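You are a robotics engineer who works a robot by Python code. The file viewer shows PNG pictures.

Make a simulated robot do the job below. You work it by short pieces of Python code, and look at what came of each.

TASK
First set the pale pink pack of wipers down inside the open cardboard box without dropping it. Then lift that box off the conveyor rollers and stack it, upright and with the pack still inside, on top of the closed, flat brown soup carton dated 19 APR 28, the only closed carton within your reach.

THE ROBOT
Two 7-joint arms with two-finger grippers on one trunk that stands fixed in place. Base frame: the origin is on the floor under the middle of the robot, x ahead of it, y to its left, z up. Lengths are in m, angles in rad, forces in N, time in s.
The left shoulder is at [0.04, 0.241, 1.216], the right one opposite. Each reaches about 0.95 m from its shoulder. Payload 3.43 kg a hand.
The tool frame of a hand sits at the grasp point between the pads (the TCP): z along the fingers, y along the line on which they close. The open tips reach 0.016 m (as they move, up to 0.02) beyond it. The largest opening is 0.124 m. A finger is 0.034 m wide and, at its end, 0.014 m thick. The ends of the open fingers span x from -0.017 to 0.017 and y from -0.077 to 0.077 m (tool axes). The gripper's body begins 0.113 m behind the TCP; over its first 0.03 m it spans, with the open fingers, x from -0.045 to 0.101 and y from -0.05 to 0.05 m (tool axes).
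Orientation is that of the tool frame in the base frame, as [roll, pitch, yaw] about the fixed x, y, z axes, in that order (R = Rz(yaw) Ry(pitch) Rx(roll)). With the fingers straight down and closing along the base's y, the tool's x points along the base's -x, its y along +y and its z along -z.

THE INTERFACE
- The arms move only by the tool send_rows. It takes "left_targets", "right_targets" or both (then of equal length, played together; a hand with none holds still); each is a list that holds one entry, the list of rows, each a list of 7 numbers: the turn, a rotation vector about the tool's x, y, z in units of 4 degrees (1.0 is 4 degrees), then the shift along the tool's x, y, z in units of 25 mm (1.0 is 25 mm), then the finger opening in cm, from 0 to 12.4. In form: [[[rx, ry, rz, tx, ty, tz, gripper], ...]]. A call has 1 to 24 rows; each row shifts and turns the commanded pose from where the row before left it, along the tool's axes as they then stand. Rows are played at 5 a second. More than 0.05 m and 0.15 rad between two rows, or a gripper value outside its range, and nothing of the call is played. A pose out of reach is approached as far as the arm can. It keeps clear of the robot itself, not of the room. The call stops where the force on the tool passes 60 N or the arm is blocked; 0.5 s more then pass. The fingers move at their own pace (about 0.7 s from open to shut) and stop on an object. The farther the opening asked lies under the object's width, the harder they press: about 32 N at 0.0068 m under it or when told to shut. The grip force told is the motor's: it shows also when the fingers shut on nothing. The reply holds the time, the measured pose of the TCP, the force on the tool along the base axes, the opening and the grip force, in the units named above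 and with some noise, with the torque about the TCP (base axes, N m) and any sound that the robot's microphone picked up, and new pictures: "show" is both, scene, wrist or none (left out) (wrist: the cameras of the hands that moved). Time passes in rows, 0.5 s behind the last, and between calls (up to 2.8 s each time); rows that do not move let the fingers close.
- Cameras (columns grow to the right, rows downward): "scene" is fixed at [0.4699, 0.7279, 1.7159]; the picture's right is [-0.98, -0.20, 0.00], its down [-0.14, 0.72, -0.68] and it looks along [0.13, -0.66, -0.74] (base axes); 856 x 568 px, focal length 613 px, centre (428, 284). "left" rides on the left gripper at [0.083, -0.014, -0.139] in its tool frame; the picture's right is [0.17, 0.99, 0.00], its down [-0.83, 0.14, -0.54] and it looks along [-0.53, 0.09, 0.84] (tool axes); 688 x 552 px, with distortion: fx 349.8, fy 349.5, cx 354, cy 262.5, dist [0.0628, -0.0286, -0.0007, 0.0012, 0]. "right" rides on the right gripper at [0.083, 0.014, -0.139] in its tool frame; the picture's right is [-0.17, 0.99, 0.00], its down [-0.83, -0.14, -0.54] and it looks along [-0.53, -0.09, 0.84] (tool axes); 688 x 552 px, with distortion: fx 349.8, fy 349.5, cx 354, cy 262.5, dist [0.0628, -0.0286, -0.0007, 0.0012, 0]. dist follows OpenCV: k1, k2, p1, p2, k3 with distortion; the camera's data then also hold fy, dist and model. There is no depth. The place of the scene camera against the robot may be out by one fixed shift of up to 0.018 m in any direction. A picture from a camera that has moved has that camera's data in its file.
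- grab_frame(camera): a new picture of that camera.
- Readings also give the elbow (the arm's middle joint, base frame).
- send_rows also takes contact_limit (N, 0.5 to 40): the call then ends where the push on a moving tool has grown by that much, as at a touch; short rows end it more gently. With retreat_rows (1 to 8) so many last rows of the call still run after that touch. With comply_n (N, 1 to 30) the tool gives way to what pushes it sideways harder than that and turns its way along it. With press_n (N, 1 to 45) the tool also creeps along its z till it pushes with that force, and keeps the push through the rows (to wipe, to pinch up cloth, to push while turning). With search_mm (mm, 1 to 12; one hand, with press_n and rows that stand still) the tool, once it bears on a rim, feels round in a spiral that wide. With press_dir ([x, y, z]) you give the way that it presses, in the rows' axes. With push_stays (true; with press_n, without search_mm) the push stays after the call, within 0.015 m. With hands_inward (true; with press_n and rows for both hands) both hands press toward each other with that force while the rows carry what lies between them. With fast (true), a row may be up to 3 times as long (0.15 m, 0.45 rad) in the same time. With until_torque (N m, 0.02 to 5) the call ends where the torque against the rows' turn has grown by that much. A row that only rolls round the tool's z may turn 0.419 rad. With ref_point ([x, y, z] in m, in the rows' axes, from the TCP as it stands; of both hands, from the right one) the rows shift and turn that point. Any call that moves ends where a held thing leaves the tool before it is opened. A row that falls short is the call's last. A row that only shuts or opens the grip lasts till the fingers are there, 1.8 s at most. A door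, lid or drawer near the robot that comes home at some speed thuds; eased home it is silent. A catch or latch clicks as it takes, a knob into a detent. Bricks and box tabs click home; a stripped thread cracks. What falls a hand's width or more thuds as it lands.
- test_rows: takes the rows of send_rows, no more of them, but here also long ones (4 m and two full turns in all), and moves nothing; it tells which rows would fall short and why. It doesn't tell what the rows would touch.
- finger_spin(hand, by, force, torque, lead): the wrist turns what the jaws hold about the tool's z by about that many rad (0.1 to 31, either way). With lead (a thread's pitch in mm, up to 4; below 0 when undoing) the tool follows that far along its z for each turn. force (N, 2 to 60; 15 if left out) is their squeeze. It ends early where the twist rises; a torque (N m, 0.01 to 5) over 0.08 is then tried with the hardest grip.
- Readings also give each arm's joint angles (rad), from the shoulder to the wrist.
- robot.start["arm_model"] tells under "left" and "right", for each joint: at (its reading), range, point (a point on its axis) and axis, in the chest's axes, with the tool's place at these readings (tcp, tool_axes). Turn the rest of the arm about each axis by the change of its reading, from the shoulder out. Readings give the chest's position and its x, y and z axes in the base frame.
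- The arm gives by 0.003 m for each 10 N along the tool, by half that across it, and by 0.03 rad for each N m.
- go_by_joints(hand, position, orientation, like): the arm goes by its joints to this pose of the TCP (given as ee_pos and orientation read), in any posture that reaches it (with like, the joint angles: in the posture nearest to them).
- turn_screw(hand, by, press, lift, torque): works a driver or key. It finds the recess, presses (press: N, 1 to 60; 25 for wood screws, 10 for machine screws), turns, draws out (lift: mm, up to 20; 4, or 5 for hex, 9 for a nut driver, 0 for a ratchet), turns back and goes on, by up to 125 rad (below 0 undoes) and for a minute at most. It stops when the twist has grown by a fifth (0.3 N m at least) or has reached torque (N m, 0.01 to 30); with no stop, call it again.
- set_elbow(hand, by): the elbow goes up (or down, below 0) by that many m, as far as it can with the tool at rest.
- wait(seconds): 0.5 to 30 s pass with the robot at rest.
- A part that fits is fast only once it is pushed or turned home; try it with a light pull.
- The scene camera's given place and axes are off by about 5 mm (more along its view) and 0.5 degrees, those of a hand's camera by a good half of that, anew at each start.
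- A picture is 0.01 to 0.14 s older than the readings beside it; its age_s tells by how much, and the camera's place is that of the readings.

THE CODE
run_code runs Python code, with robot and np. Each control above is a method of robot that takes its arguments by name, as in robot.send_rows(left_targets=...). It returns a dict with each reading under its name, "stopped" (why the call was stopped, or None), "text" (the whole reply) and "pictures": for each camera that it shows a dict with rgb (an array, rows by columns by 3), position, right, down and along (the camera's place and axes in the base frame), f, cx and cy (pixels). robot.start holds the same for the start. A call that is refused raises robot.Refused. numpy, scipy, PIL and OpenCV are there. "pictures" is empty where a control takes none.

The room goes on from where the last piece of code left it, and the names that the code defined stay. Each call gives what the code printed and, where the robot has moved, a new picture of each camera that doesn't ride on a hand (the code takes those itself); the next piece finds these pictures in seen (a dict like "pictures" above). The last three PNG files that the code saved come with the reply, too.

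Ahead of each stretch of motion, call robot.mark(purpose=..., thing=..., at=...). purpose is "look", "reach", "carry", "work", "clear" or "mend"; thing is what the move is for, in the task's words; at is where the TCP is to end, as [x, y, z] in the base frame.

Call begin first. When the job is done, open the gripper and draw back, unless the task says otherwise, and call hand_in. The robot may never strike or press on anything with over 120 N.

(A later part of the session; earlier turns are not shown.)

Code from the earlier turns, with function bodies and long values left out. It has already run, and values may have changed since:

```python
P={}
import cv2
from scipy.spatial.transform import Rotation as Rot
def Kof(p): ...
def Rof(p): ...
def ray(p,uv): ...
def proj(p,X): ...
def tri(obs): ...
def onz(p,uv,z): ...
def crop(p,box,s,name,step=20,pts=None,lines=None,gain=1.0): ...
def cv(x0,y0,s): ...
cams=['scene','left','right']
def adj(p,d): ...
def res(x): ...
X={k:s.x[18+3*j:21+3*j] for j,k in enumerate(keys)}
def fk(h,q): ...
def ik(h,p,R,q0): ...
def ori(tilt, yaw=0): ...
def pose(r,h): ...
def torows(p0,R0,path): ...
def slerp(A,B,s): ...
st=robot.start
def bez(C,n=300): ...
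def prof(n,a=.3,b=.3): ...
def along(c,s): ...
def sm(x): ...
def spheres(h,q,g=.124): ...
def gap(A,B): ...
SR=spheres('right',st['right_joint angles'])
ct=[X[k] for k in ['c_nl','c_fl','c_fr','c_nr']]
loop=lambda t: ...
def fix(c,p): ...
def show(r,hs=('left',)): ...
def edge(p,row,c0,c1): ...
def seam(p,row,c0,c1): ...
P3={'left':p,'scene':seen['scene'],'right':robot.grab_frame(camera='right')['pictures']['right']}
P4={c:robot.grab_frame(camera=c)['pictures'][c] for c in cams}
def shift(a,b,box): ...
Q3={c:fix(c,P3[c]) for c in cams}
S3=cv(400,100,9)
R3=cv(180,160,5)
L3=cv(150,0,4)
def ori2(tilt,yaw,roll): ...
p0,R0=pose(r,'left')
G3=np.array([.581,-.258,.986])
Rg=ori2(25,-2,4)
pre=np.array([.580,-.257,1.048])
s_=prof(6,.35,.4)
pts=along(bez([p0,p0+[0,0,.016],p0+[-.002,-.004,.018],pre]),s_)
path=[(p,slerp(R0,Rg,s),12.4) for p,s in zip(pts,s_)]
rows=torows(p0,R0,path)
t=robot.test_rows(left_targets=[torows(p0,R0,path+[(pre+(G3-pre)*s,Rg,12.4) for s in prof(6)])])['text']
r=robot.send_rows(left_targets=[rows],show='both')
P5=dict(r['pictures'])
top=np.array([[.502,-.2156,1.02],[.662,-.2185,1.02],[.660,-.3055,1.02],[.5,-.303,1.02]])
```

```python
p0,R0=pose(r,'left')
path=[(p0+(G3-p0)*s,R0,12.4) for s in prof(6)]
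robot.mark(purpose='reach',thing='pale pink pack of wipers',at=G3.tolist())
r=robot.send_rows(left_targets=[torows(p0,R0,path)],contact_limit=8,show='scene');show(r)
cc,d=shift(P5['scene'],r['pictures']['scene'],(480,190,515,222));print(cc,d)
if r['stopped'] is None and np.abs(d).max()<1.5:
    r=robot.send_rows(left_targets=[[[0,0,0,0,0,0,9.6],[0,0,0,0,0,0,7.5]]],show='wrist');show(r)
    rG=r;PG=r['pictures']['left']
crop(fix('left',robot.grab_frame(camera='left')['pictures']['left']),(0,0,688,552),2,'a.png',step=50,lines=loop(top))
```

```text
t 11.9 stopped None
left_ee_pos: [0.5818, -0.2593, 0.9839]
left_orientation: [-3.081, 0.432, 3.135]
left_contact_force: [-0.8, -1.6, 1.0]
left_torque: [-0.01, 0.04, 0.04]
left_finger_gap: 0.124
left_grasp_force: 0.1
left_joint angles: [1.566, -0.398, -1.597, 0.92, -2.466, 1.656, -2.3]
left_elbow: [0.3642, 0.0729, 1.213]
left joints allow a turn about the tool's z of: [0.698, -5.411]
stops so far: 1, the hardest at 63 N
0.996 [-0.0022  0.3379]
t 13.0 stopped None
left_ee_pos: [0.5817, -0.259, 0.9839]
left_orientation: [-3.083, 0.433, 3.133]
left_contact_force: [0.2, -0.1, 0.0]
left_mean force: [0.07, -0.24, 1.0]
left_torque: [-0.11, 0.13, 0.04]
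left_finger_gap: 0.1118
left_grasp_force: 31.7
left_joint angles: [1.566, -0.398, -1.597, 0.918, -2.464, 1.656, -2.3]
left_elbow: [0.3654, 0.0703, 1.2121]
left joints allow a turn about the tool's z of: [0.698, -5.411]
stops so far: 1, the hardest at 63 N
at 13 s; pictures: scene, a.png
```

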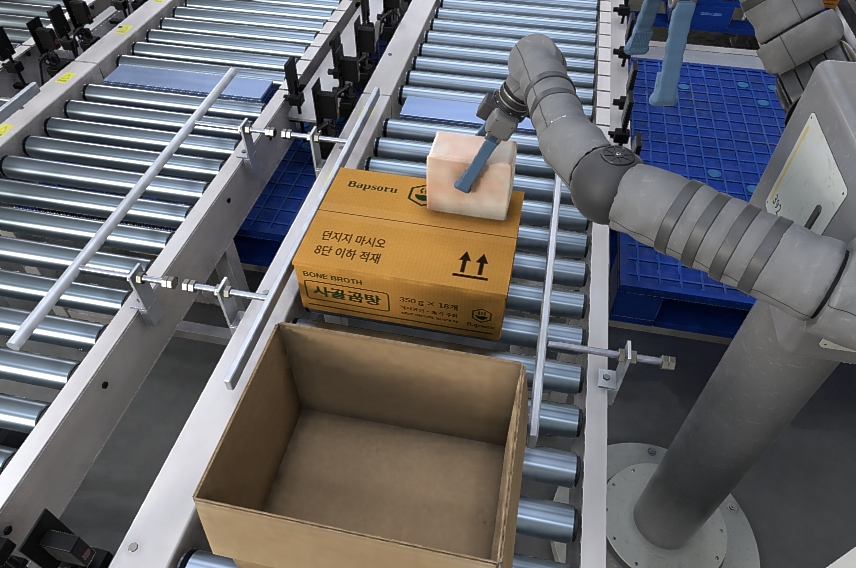

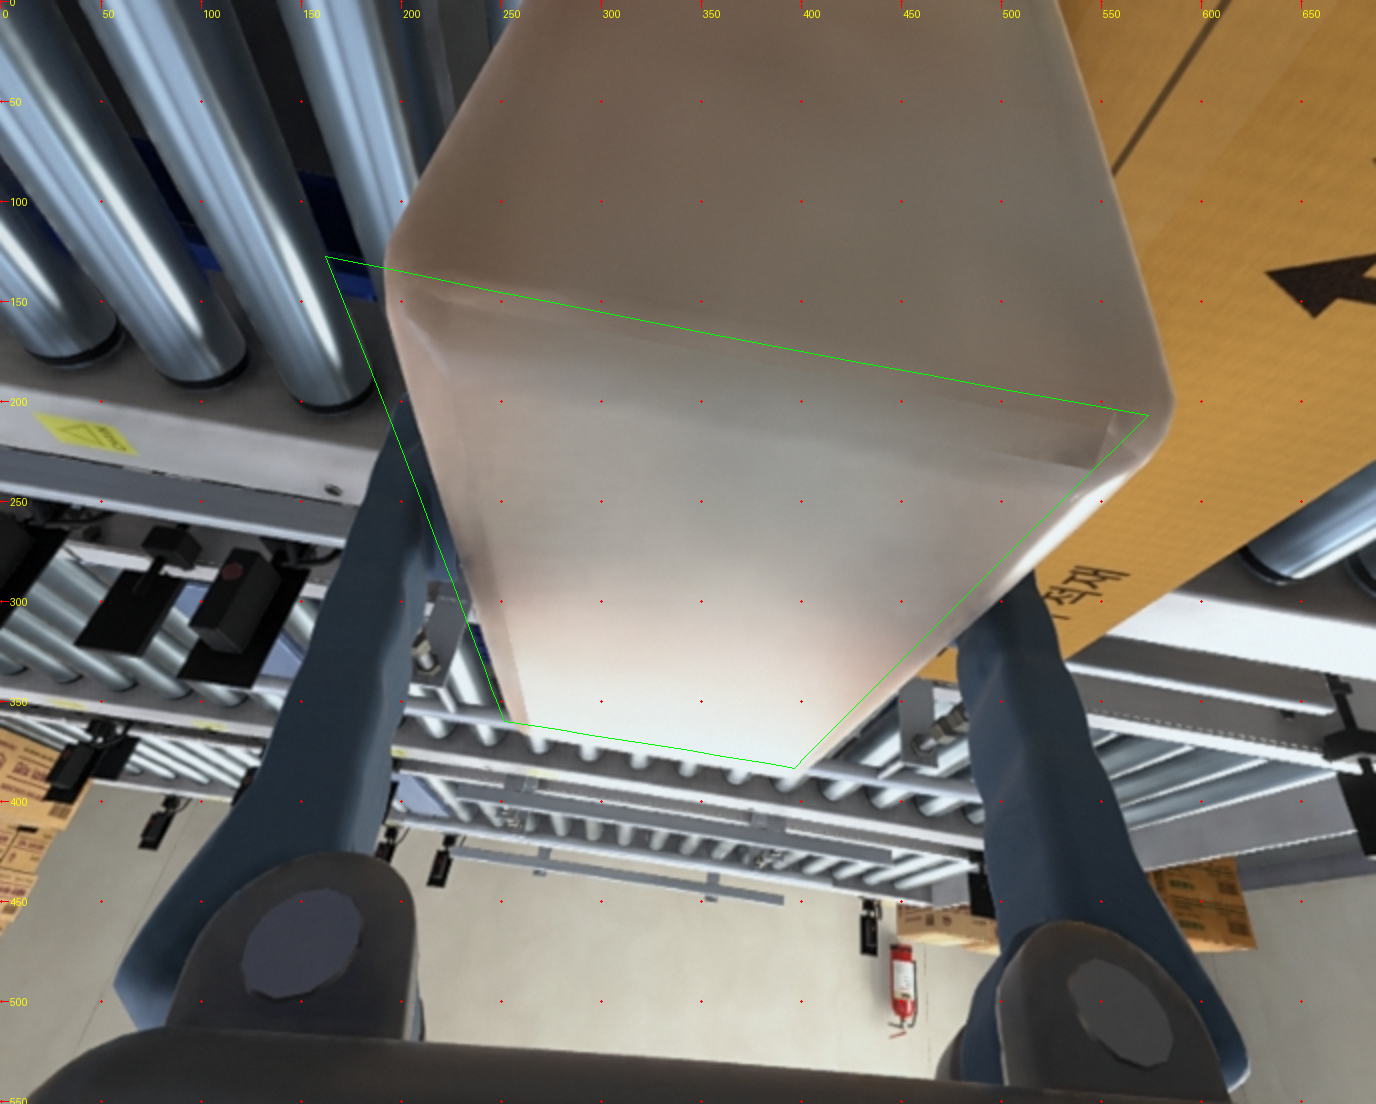

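```python
pT,RT=pose(st,'left')
def ontool(p,uv,x,pT,RT):
    o,v=ray(p,uv);o=RT.T@(o-pT);v=RT.T@v;return o+v*(x-o[0])/v[0]
for uv,xs in [((212,239),(.012,.015)),((214,289),(-.012,-.015)),((474,322),(-.012,-.015)),((494,279),(.012,.015)),((222,245),(-.017,)),((469,280),(-.017,)),((216,200),(.017,)),((490,245),(.017,))]:
    print(uv,[ontool(P['left'],uv,x,pT,RT) for x in xs])
P6={c:robot.grab_frame(camera=c)['pictures'][c] for c in cams}
crop(P6['scene'],(400,100,550,240),8,'a.png',step=10)
crop(P6['right'],(180,190,340,350),7,'b.png')
crop(P6['left'],(130,120,600,420),3,'c.png',gain=1.6)
```

```text
(212, 239) [array([ 0.012 , -0.0577, -0.0233]), array([ 0.015 , -0.0559, -0.0281])]
(214, 289) [array([-0.012 , -0.0582, -0.0229]), array([-0.015 , -0.0595, -0.0192])]
(474, 322) [array([-0.012 ,  0.0535, -0.0223]), array([-0.015 ,  0.0557, -0.0187])]
(494, 279) [array([ 0.012 ,  0.0528, -0.0231]), array([ 0.015 ,  0.0499, -0.028 ])]
(222, 245) [array([-0.017 , -0.0681,  0.019 ])]
(469, 280) [array([-0.017 ,  0.065 ,  0.0189])]
(216, 200) [array([ 0.017 , -0.0633, -0.0003])]
(490, 245) [array([ 0.017 ,  0.0559, -0.0035])]
at 13 s; pictures: a.png, b.png, c.png
```

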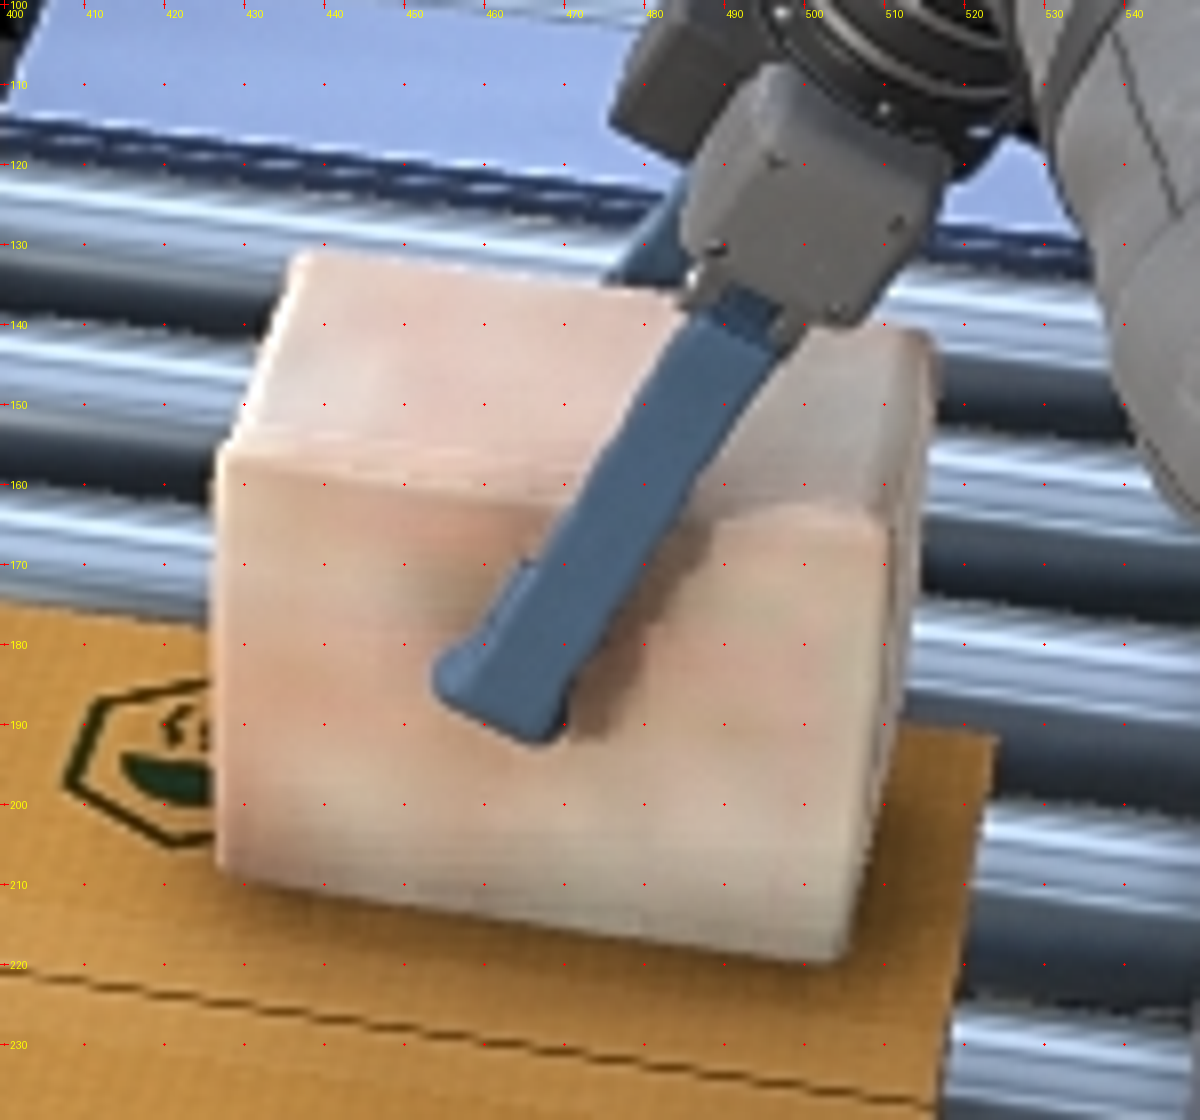

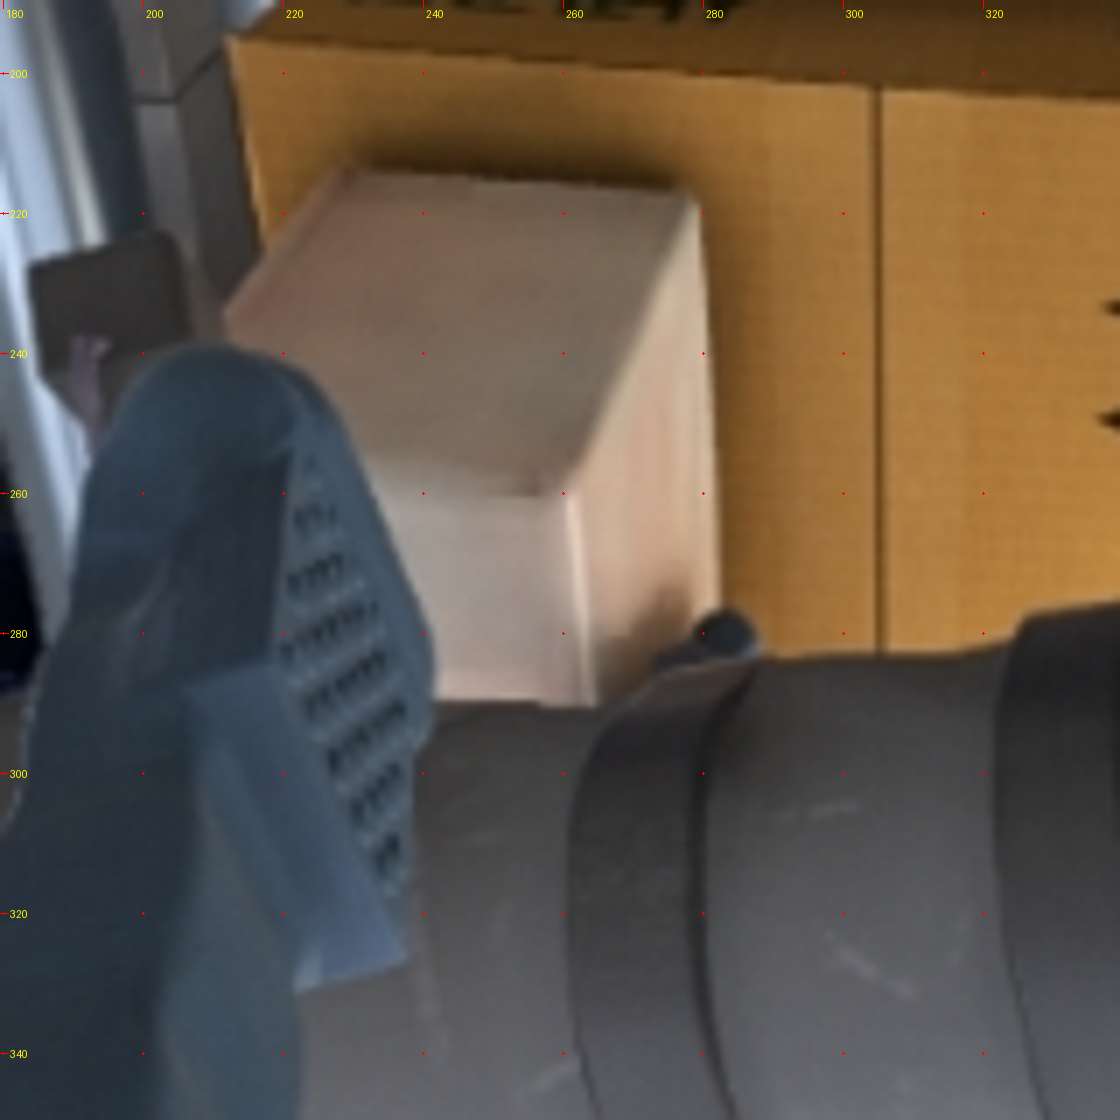

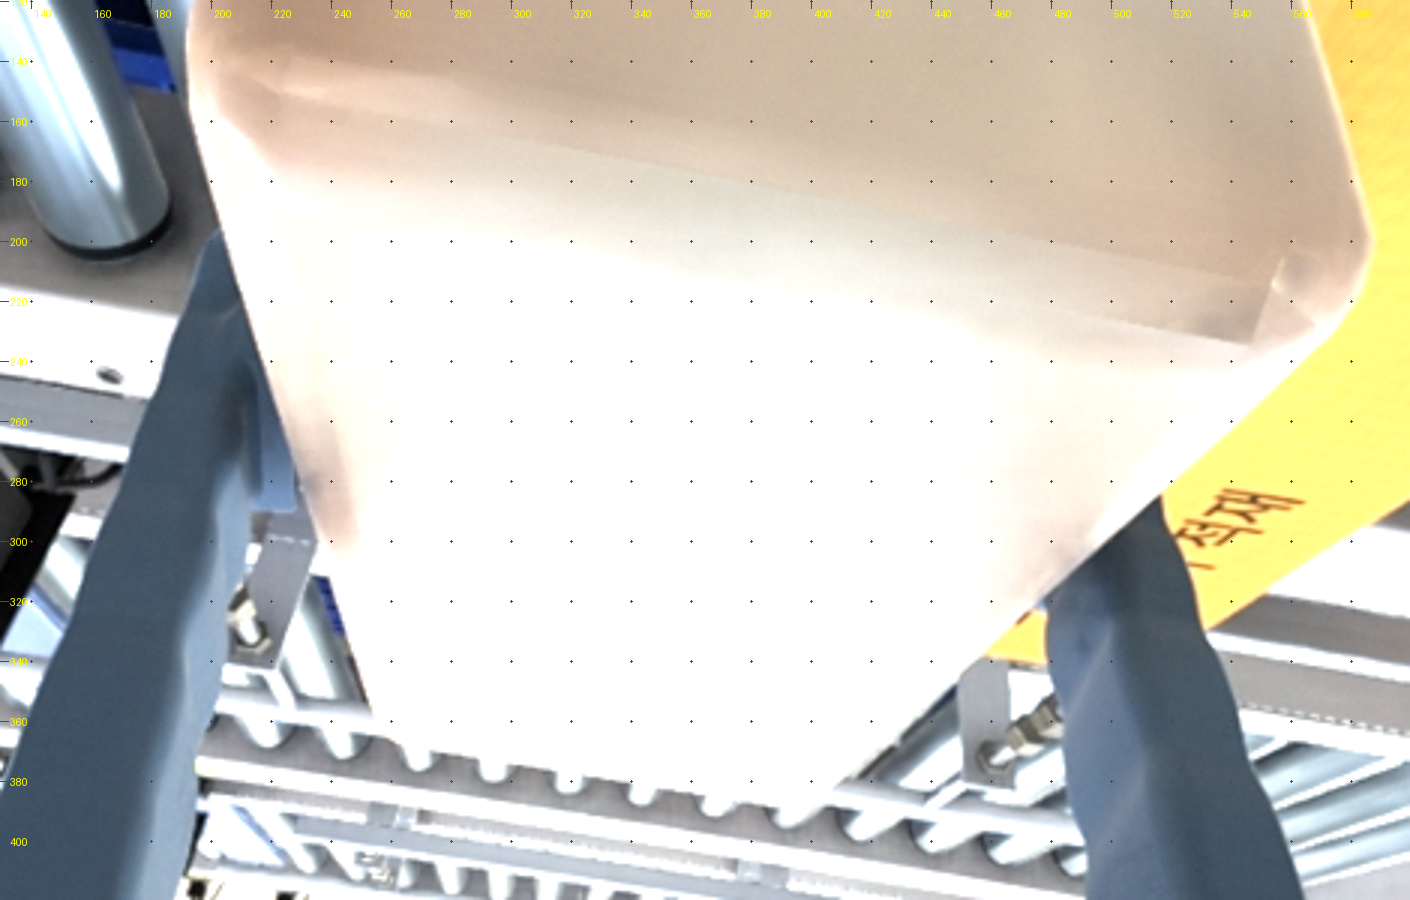

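```python
p0,R0=pose(r,'left');RC=R0.copy()
print('camera housing',[R0.T@(onz(fix('right',P6['right']),uv,1.075)-p0) for uv in [(184,228),(203,222)]])
up=p0+[.004,.025,.035]
pts=along(bez([p0,p0+[0,.001,.02],up]),prof(5,.5,.3))
path=[(p,R0,7.5) for p in pts]
PLACE=np.array([.652,.342,.852])
robot.mark(purpose='carry',thing='pale pink pack of wipers',at=PLACE.tolist())
r=robot.send_rows(left_targets=[torows(p0,R0,path)],show='both');show(r)
print(shift(P6['left'],r['pictures']['left'],(500,190,565,238)))
print('box',shift(P['scene'],r['pictures']['scene'],(190,330,530,560)))
crop(r['pictures']['left'],(0,0,688,552),2,'a.png',step=50)
p0,R0=pose(r,'left')
over=np.array([.652,.342,.97])
s_=prof(22,.22,.3)
pts=along(bez([p0,[.61,-.12,1.13],[.64,.15,1.16],[.652,.35,1.19],[.652,.342,1.15],over]),s_)
path=[(p,R0,7.5) for p in pts]
q=np.array(r['left_joint angles'])
for p,R,g in path+[(PLACE+[0,0,.06],R0,0),(PLACE,R0,0)]:
    q,e=ik('left',p,R,q);print(p,round(e,4),round(gap(spheres('left',q),SR),3),fk('left',q)[2][3],q.round(2))
print(robot.test_rows(left_targets=[torows(p0,R0,path+[(PLACE,R0,7.5)])])['text'])
```

```text
camera housing [array([ 0.0965, -0.0328, -0.1433]), array([ 0.1046, -0.0104, -0.1484])]
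t 14.5 stopped None
left_ee_pos: [0.5851, -0.2354, 1.0199]
left_orientation: [-3.083, 0.433, 3.133]
left_contact_force: [0.4, 0.4, -2.8]
left_torque: [-0.01, -0.01, -0.02]
left_finger_gap: 0.1118
left_grasp_force: 32.1
left_joint angles: [1.639, -0.314, -1.581, 1.03, -2.429, 1.705, -2.307]
left_elbow: [0.381, 0.0985, 1.2379]
left joints allow a turn about the tool's z of: [0.698, -5.411]
stops so far: 1, the hardest at 63 N
(0.989, array([-0.0228, -0.3343]))
box (0.999, array([0.0078, 0.0012]))
[ 0.5861 -0.2305  1.0244] 0.0 0.059 [0.3799 0.1024 1.2409] [ 1.65 -0.3  -1.58  1.05 -2.43  1.71 -2.31]
[ 0.5891 -0.2155  1.0367] 0.0 0.066 [0.3852 0.118  1.249 ] [ 1.67 -0.26 -1.57  1.1  -2.42  1.73 -2.31]
[ 0.5936 -0.1906  1.0534] 0.0 0.073 [0.3921 0.1435 1.2599] [ 1.7  -0.18 -1.56  1.18 -2.4   1.75 -2.32]
[ 0.5989 -0.1574  1.0711] 0.0 0.084 [0.3981 0.1764 1.2712] [ 1.72 -0.09 -1.55  1.27 -2.39  1.77 -2.34]
[ 0.6045 -0.1196  1.0875] 0.0 0.096 [0.4012 0.213  1.281 ] [ 1.75  0.01 -1.54  1.35 -2.37  1.79 -2.36]
[ 0.6097 -0.0805  1.1015] 0.0 0.101 [0.4007 0.2495 1.2887] [ 1.77  0.11 -1.53  1.43 -2.35  1.8  -2.39]
[ 0.6148 -0.0408  1.1136] 0.0 0.109 [0.3969 0.2854 1.2943] [ 1.78  0.2  -1.52  1.5  -2.34  1.81 -2.43]
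[ 0.6195 -0.0005  1.1241] 0.0 0.124 [0.39   0.3201 1.2981] [ 1.8   0.3  -1.52  1.55 -2.32  1.81 -2.47]
[0.6241 0.0401 1.1331] 0.0 0.14 [0.3803 0.3532 1.3003] [ 1.81  0.39 -1.51  1.59 -2.3   1.81 -2.53]
[0.6285 0.081  1.1407] 0.0 0.161 [0.3683 0.3843 1.3011] [ 1.82  0.48 -1.51  1.62 -2.27  1.81 -2.59]
[0.6327 0.1222 1.1468] 0.0 0.187 [0.3543 0.4132 1.3004] [ 1.83  0.57 -1.51  1.64 -2.25  1.81 -2.65]
[0.6367 0.1636 1.1511] 0.0 0.217 [0.3389 0.4395 1.2984] [ 1.84  0.65 -1.51  1.64 -2.23  1.8  -2.72]
[0.6406 0.2052 1.153 ] 0.0 0.25 [0.3228 0.4632 1.2948] [ 1.84  0.73 -1.51  1.64 -2.21  1.79 -2.8 ]
[0.6443 0.2469 1.151 ] 0.0 0.286 [0.3065 0.4842 1.2893] [ 1.83  0.81 -1.51  1.63 -2.2   1.77 -2.88]
[0.6477 0.2874 1.1416] 0.0 0.317 [0.2908 0.5028 1.2804] [ 1.82  0.88 -1.52  1.61 -2.18  1.74 -2.95]
[0.6503 0.3207 1.1173] 0.0 0.317 [0.2774 0.518  1.2659] [ 1.77  0.94 -1.52  1.61 -2.17  1.68 -2.99]
[0.6515 0.3365 1.0804] 0.0 0.317 [0.2698 0.527  1.248 ] [ 1.7   0.97 -1.52  1.62 -2.18  1.61 -2.98]
[0.6519 0.341  1.044 ] 0.0 0.317 [0.2665 0.5309 1.2319] [ 1.64  0.99 -1.52  1.64 -2.19  1.53 -2.94]
[0.652  0.3419 1.0131] 0.0 0.317 [0.2653 0.5323 1.2188] [ 1.58  1.   -1.53  1.64 -2.2   1.47 -2.91]
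[0.652  0.342  0.9896] 0.0 0.317 [0.265  0.5325 1.209 ] [ 1.54  1.   -1.53  1.64 -2.21  1.42 -2.88]
[0.652 0.342 0.975] 0.0 0.317 [0.2649 0.5323 1.2029] [ 1.51  1.   -1.54  1.64 -2.22  1.39 -2.87]
[0.652 0.342 0.97 ] 0.0 0.317 [0.2649 0.5322 1.2008] [ 1.5   1.   -1.54  1.64 -2.22  1.38 -2.86]
[0.652 0.342 0.912] 0.0 0.317 [0.2661 0.5291 1.1765] [ 1.4   0.98 -1.55  1.62 -2.25  1.26 -2.8 ]
[0.652 0.342 0.852] 0.0 0.317 [0.2689 0.522  1.1502] [ 1.29  0.95 -1.56  1.56 -2.28  1.14 -2.75]
every row is in reach
at 15 s; pictures: scene, a.png
```

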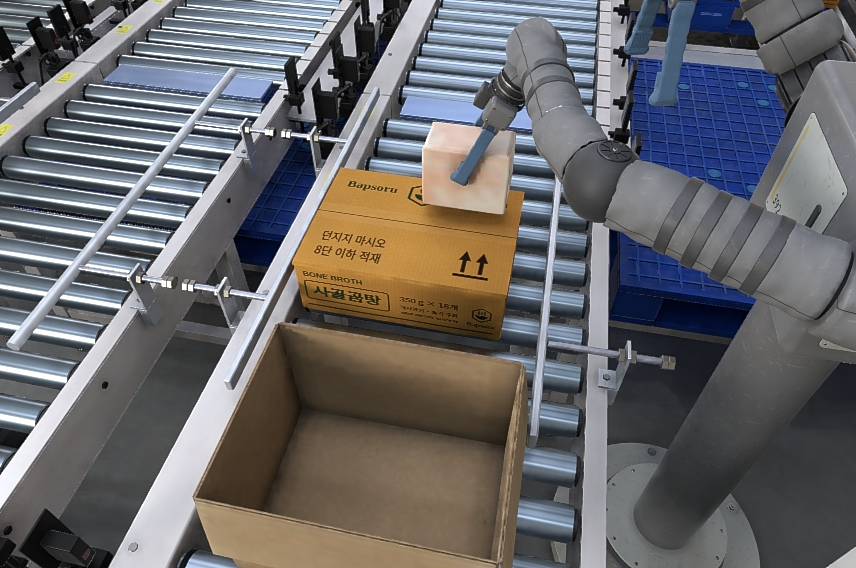

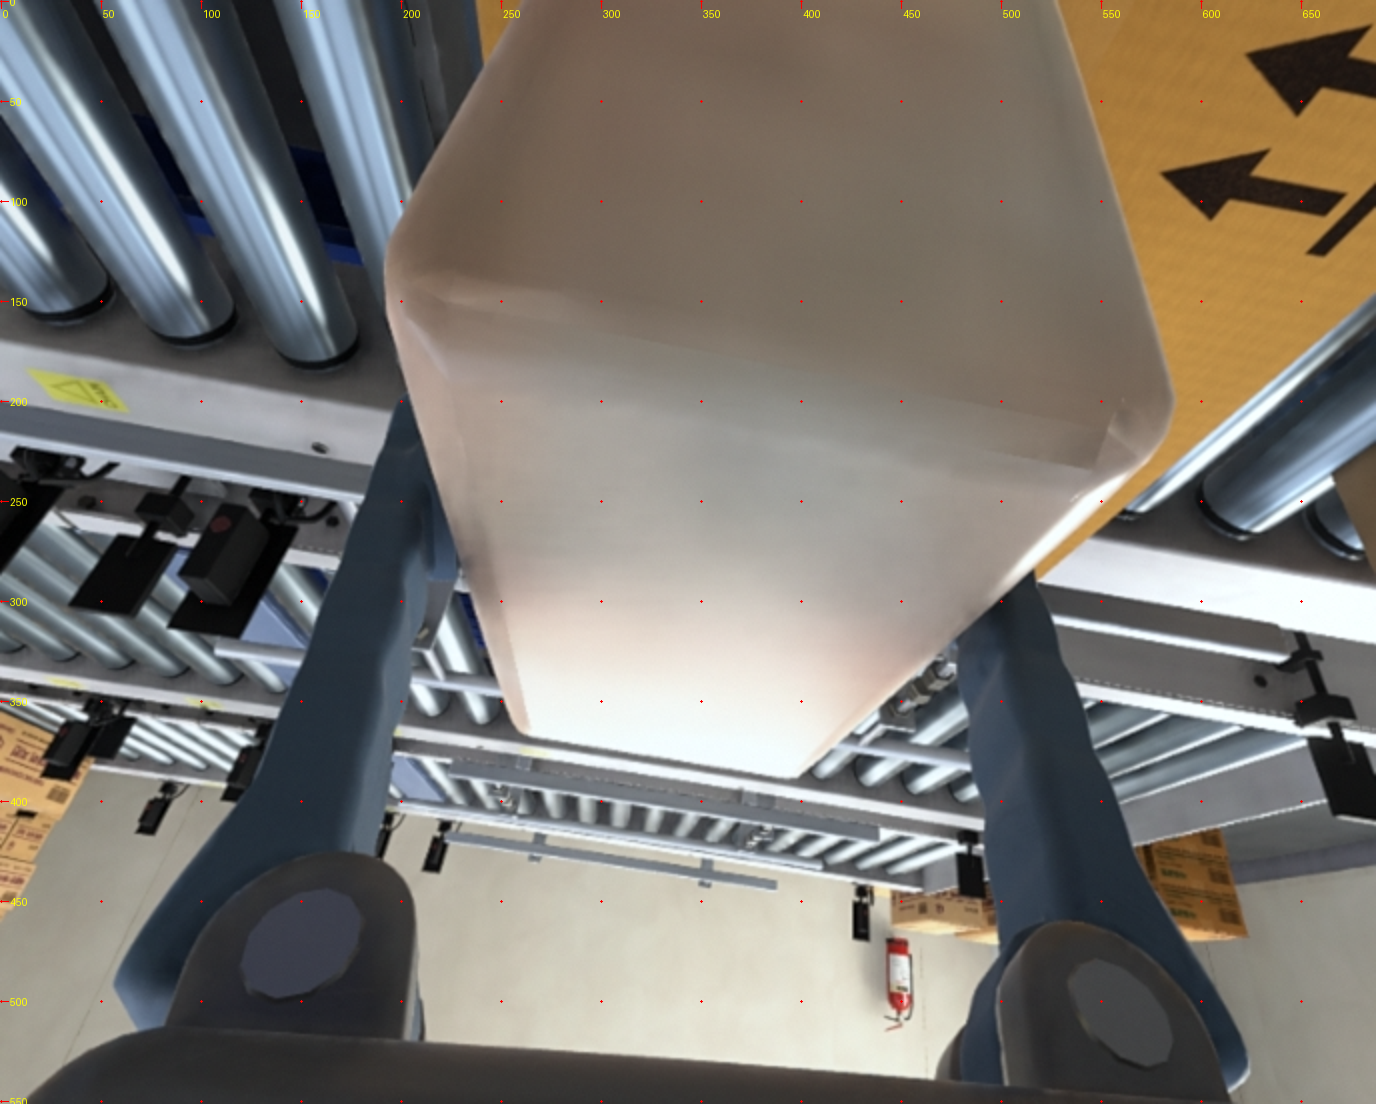

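```python
over=np.array([.652,.342,1.10])
s_=prof(20,.25,.35)
pts=along(bez([p0,[.61,-.12,1.13],[.64,.13,1.145],[.652,.335,1.16],over]),s_)
path=[(p,R0,7.5) for p in pts];print(pts[-11:])
rows=torows(p0,R0,path)
t=robot.test_rows(left_targets=[rows])['text'];print(t);assert t.startswith('every')
robot.mark(purpose='carry',thing='pale pink pack of wipers',at=PLACE.tolist())
r=robot.send_rows(left_targets=[rows],show='both');show(r)
print(shift(P6['left'],r['pictures']['left'],(500,190,565,238)))
rim=[X[k] for k in ['b_nr','b_fr','b_fl','b_nl']]
crop(fix('scene',r['pictures']['scene']),(0,0,856,568),2,'a.png',step=50,lines=loop(rim)+loop(ct))
crop(fix('right',robot.grab_frame(camera='right')['pictures']['right']),(0,0,688,552),2,'b.png',step=50,lines=loop(rim)+loop(ct))
p0,R0=pose(r,'left');q=np.array(r['left_joint angles'])
for z in (1.05,1,.95,.9,.85):
    q,e=ik('left',np.array([.652,.342,z]),R0,q);print(z,fk('left',q)[2][3:6].ravel())
print(robot.test_rows(left_targets=[torows(p0,R0,[(PLACE-[0,0,.015],R0,7.5)])])['text'])
```

```text
[[0.6279 0.062  1.129 ]
 [0.632  0.1011 1.1336]
 [0.6359 0.1403 1.1369]
 [0.6396 0.1796 1.1388]
 [0.6431 0.2188 1.1391]
 [0.6461 0.256  1.1374]
 [0.6486 0.2891 1.1331]
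 [0.6505 0.316  1.1257]
 [0.6516 0.334  1.1151]
 [0.652  0.3411 1.1043]
 [0.652  0.342  1.1   ]]
every row is in reach
t 18.9 stopped None
left_ee_pos: [0.6544, 0.3438, 1.0978]
left_orientation: [-3.08, 0.434, 3.135]
left_contact_force: [0.7, 0.0, -2.8]
left_torque: [-0.02, 0.01, -0.01]
left_finger_gap: 0.1118
left_grasp_force: 32.1
left_joint angles: [1.789, 0.972, -1.597, 1.588, -2.112, 1.588, -3.002]
left_elbow: [0.2679, 0.5253, 1.2633]
left joints allow a turn about the tool's z of: [0.0, -6.283]
stops so far: 1, the hardest at 63 N
(0.941, array([ 0.6101, -0.2078]))
1.05 [0.2649 0.5312 1.2447 0.3685 0.4928 1.255  0.5493 0.3579 1.2719]
1 [0.2646 0.5328 1.2238 0.3684 0.4938 1.2236 0.5493 0.3579 1.2219]
0.95 [0.2657 0.5318 1.2031 0.3691 0.4931 1.1924 0.5493 0.3579 1.1719]
0.9 [0.2682 0.5281 1.182  0.3705 0.4908 1.1609 0.5493 0.3579 1.1219]
0.85 [0.2717 0.5218 1.1599 0.3724 0.4867 1.129  0.5493 0.3579 1.0719]
every row is in reach
at 19 s; pictures: scene, a.png, b.png
```

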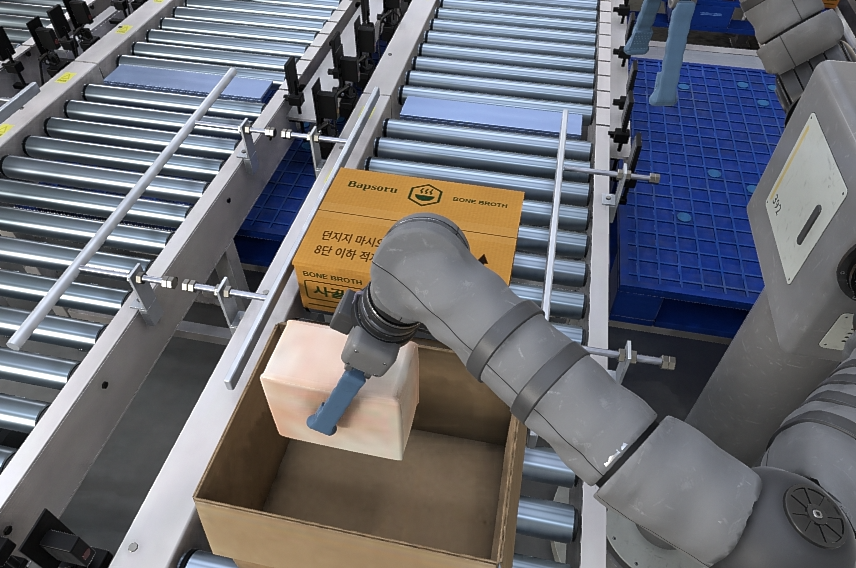

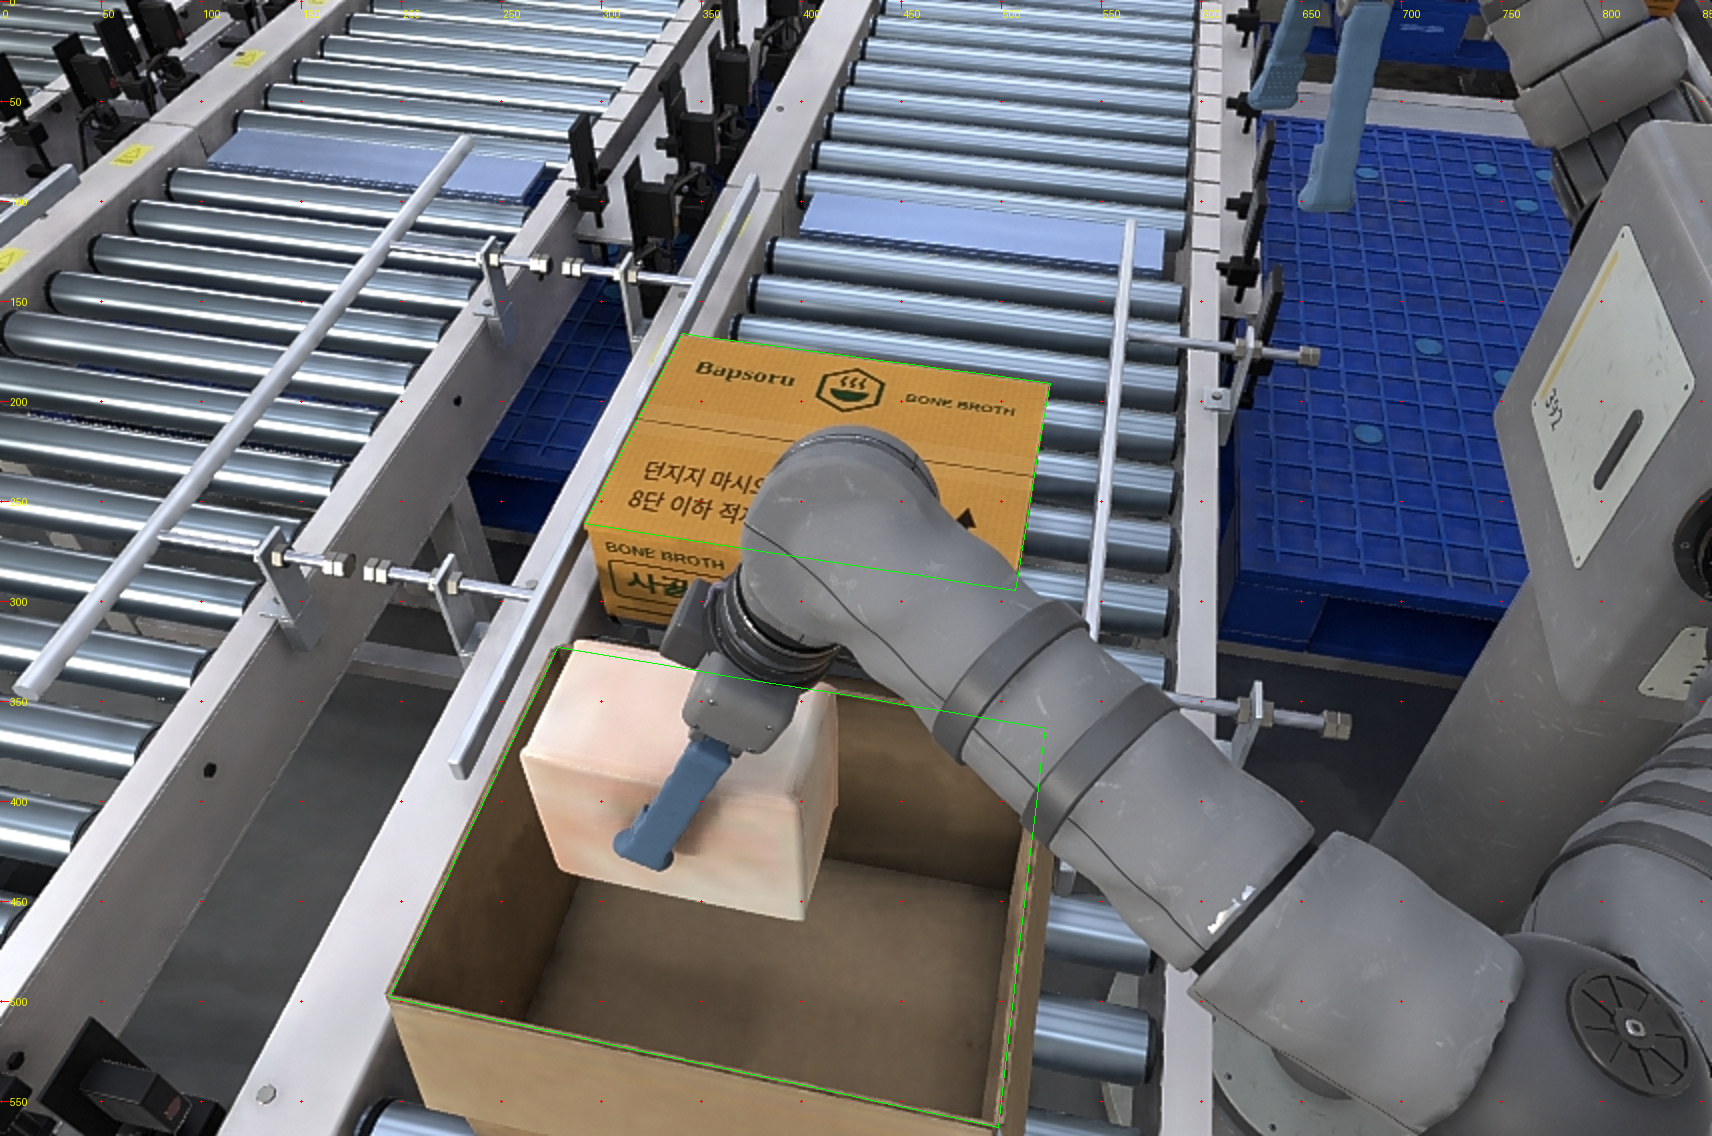

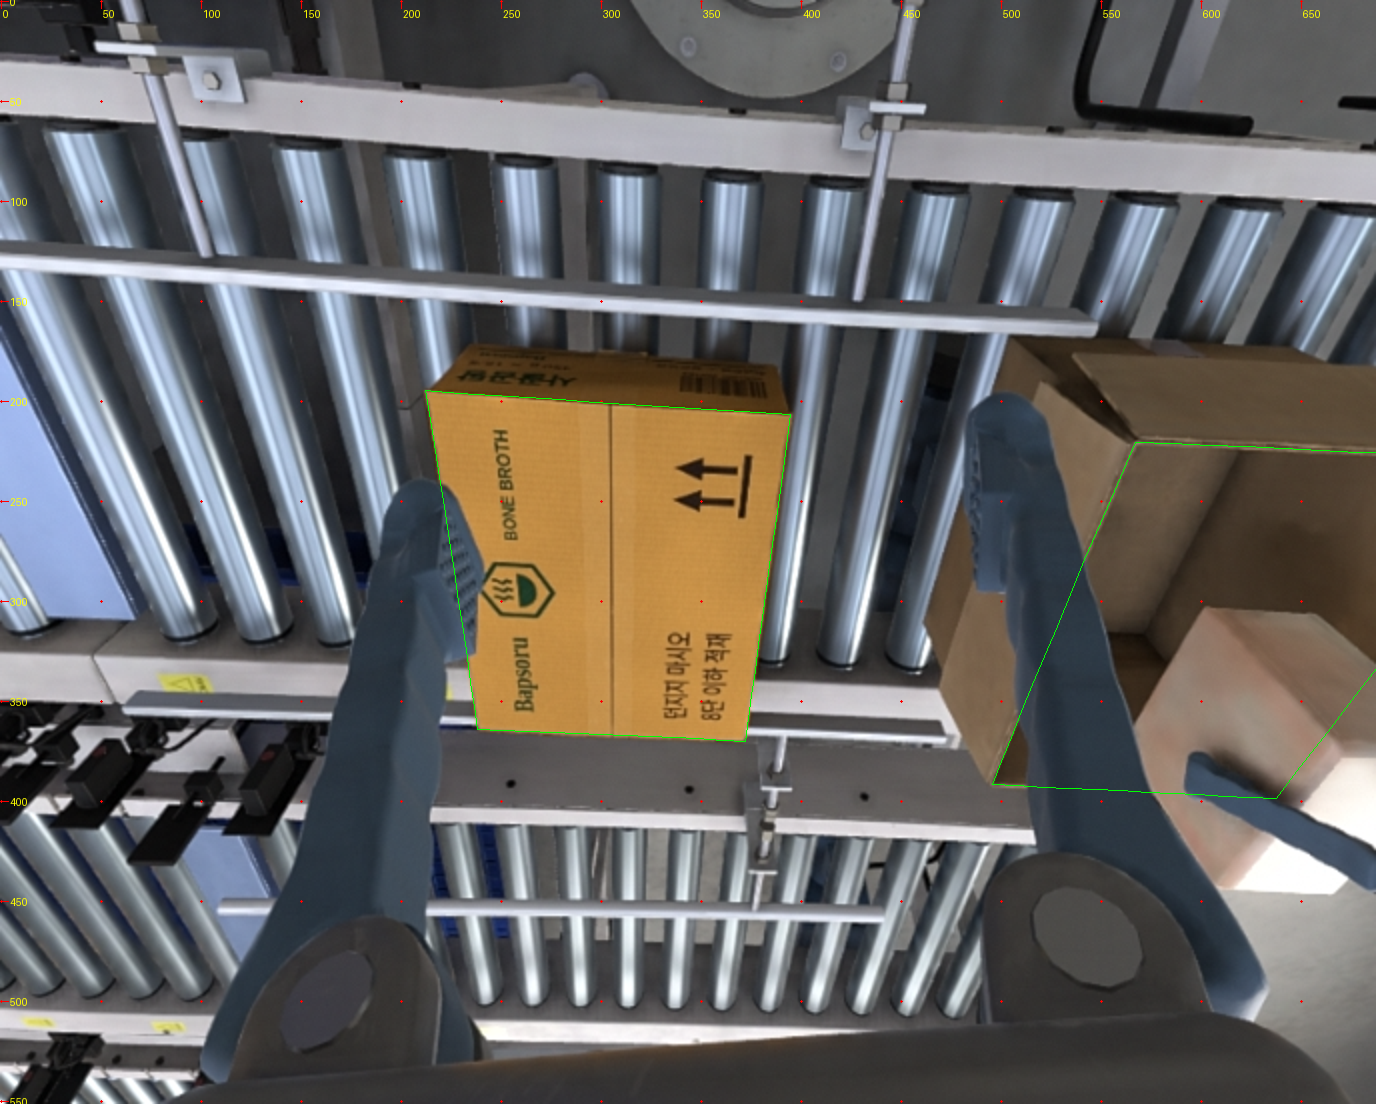

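```python
low=np.array([.650,.342,.874])
path=[(p0+(low-p0)*s,R0,7.5) for s in prof(11,.3,.45)]
robot.mark(purpose='carry',thing='pale pink pack of wipers',at=[.65,.342,.852])
r=robot.send_rows(left_targets=[torows(p0,R0,path)]);show(r)
if r['stopped'] is None and r['left_contact_force'][2]<-1.2:
    p0,R0=pose(r,'left')
    path=[(p0+[0,0,-.004*(i+1)],R0,7.5) for i in range(9)]
    r=robot.send_rows(left_targets=[torows(p0,R0,path)],contact_limit=2.5);show(r)
p=robot.grab_frame(camera='left')['pictures']['left'];crop(p,(0,0,688,552),2,'a.png',step=50)
```

```text
t 21.4 stopped None
left_ee_pos: [0.6481, 0.3397, 0.8756]
left_orientation: [-3.08, 0.434, 3.135]
left_contact_force: [0.8, -0.1, -3.2]
left_torque: [-0.05, -0.01, -0.02]
left_finger_gap: 0.1118
left_grasp_force: 31.9
left_joint angles: [1.386, 0.972, -1.635, 1.602, -2.239, 1.148, -2.735]
left_elbow: [0.2679, 0.5248, 1.1716]
left joints allow a turn about the tool's z of: [0.349, -6.283]
stops so far: 1, the hardest at 63 N
t 23.1 stopped stopped in row 6 (left hand): the force on the tool changed by as much as was asked; the commanded pose now lies on the row's line, as far along as the tool got
left_ee_pos: [0.6492, 0.3409, 0.858]
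left_orientation: [-3.08, 0.434, 3.135]
left_contact_force: [-0.2, -1.5, -1.2]
left_torque: [0.06, -0.05, -0.05]
left_finger_gap: 0.1118
left_grasp_force: 31.6
left_joint angles: [1.354, 0.962, -1.637, 1.58, -2.246, 1.112, -2.721]
left_elbow: [0.2692, 0.5234, 1.1631]
left joints allow a turn about the tool's z of: [0.349, -6.283]
stops so far: 1, the hardest at 63 N
stopped in row 6 (left hand): the force on the tool changed by as much as was asked; the commanded pose now lies on the row's line, as far along as the tool got
at 23 s; pictures: scene, a.png
```

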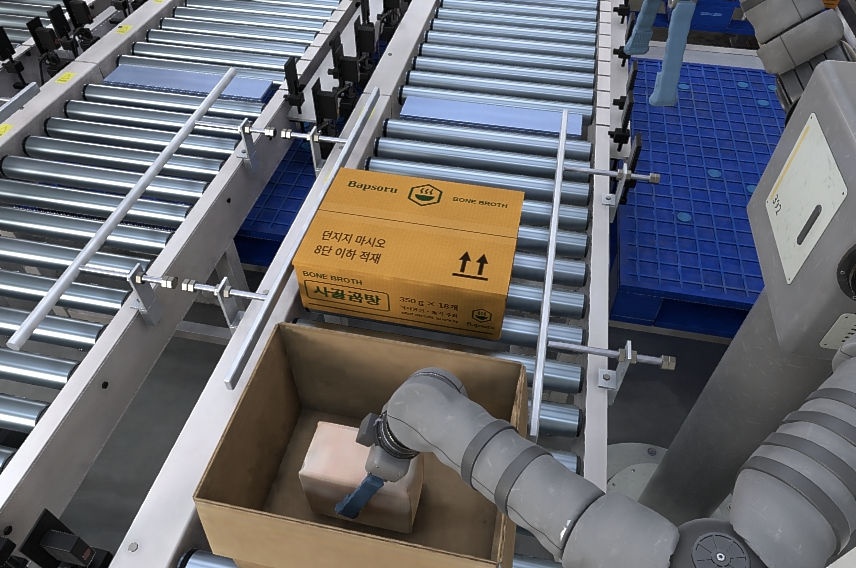

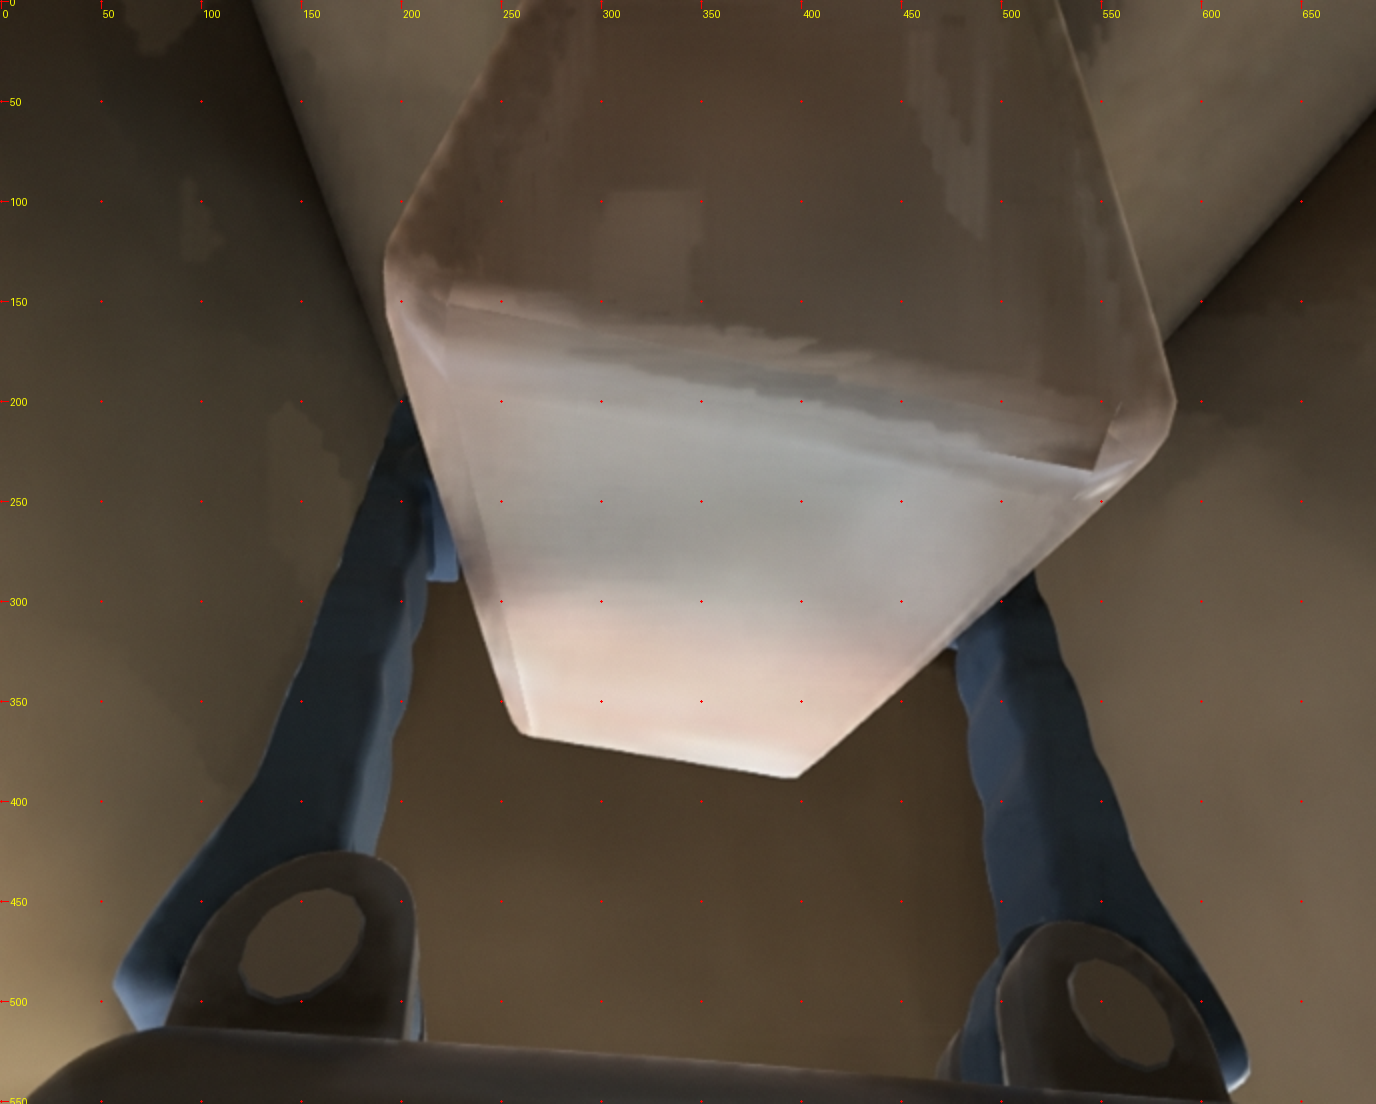

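```python
pL,RL=pose(r,'left');pR,RR=pose(r,'right')
GL=np.array([.628,.481,.971]);GR=np.array([.626,.202,.971])
DEL=np.array([.052,-.514,.135])
def carry_pts(n=24,end=.012):
    return along(bez([[0,0,0],[0,0,.14],[.01,-.04,.20],[.03,-.25,.165],[.052,-.5,.185],DEL+[0,0,end]]),prof(n,.25,.3))
cp=carry_pts();print(cp)
def approach(tl,tr):
    OL=ori(tl,-.7);OR=ori(tr,-.5)
    s_=prof(18,.35,.3)
    a=along(bez([pL,pL+[0,0,.12],pL+[0,0,.19],[.64,.36,1.07],[.628,.47,1.07],GL+[0,0,.066]]),s_)
    b=along(bez([pR,[.50,.0,1.25],[.62,.19,1.16],GR+[0,0,.066]]),s_)
    A=[(p,slerp(RL,OL,sm((s-.25)/.7)),12.4-6.4*sm((s-.28)/.4)) for p,s in zip(a,s_)]
    B=[(p,slerp(RR,OR,sm(s/.85)),12.4-6.4*sm((s-.1)/.5)) for p,s in zip(b,s_)]
    return A,B,OL,OR
for tl,tr in [(18,26),(25,28),(29,30)]:
    A,B,OL,OR=approach(tl,tr)
    A2=A[1::2]+[(GL,OL,6)]+[(GL+d,OL,0) for d in cp[1::2]]
    B2=B[1::2]+[(GR,OR,6)]+[(GR+d,OR,0) for d in cp[1::2]]
    print(tl,tr,robot.test_rows(left_targets=[torows(pL,RL,A2)],right_targets=[torows(pR,RR,B2)])['text'])
    ql=np.array(r['left_joint angles']);qr=np.array(r['right_joint angles']);o=[]
    for (a,Ra,_),(b,Rb,_) in zip(A2,B2):
        ql,e1=ik('left',a,Ra,ql);qr,e2=ik('right',b,Rb,qr);o.append([e1,e2,ql[6],ql[1],qr[1],qr[6],gap(spheres('left',ql,.06),spheres('right',qr,.06))])
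    o=np.array(o);print(o[:,:2].max(0),o[:,2:].min(0))
for p,R,g in A:print(p,round(g,1))
```

```text
[[ 0.     -0.      0.0043]
 [ 0.0001 -0.0003  0.0167]
 [ 0.0003 -0.0015  0.0365]
 [ 0.001  -0.0052  0.0621]
 [ 0.0025 -0.0144  0.0906]
 [ 0.005  -0.032   0.1174]
 [ 0.0082 -0.0573  0.1375]
 [ 0.0117 -0.0867  0.151 ]
 [ 0.0152 -0.1179  0.1598]
 [ 0.0186 -0.1497  0.1655]
 [ 0.022  -0.1819  0.1692]
 [ 0.0252 -0.2143  0.1715]
 [ 0.0284 -0.2467  0.1728]
 [ 0.0315 -0.2791  0.1734]
 [ 0.0346 -0.3115  0.1734]
 [ 0.0376 -0.344   0.1728]
 [ 0.0405 -0.3764  0.1718]
 [ 0.0434 -0.4084  0.1701]
 [ 0.046  -0.4386  0.1679]
 [ 0.0483 -0.4654  0.1648]
 [ 0.0501 -0.4875  0.1609]
 [ 0.0514 -0.5036  0.1558]
 [ 0.0519 -0.5122  0.15  ]
 [ 0.052  -0.514   0.147 ]]
18 26 left hand would fall short: row 7, 8, 9, 10, 11, 12, 13, 14, 15 (row 7: joint 7 at its end (1 is at the shoulder); short by 0.037 m and 0.035 rad; another posture of the arm reaches the last pose)
[0.027 0.   ] [-3.002  -0.0471 -0.3328 -2.8555  0.1387]
25 28 left hand would fall short: row 8, 9, 10, 12, 13 (row 8: joint 3, 7 at its end (1 is at the shoulder); short by 0.026 m and 0.0 rad; another posture of the arm reaches the last pose)
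[0.0085 0.    ] [-3.002  -0.025  -0.324  -2.8146  0.1486]
29 30 every row is in reach
[0.0004 0.    ] [-3.002   0.0366 -0.317  -2.7735  0.149 ]
[0.6492 0.3409 0.8608] 12.4
[0.6492 0.3409 0.8691] 12.4
[0.6492 0.3409 0.8823] 12.4
[0.6492 0.341  0.8997] 12.4
[0.6491 0.3412 0.9201] 12.4
[0.6489 0.3419 0.9423] 12.4
[0.6484 0.3433 0.9649] 12.0
[0.6477 0.3461 0.9874] 10.7
[0.6464 0.3515 1.0094] 9.0
[0.6443 0.3613 1.0296] 7.4
[0.6413 0.377  1.0455] 6.2
[0.638  0.3973 1.0549] 6.0
[0.6348 0.4194 1.0586] 6.0
[0.632  0.441  1.0578] 6.0
[0.6298 0.4597 1.0535] 6.0
[0.6285 0.4731 1.0469] 6.0
[0.628  0.4796 1.04  ] 6.0
[0.628 0.481 1.037] 6.0
at 23 s; pictures: scene
```

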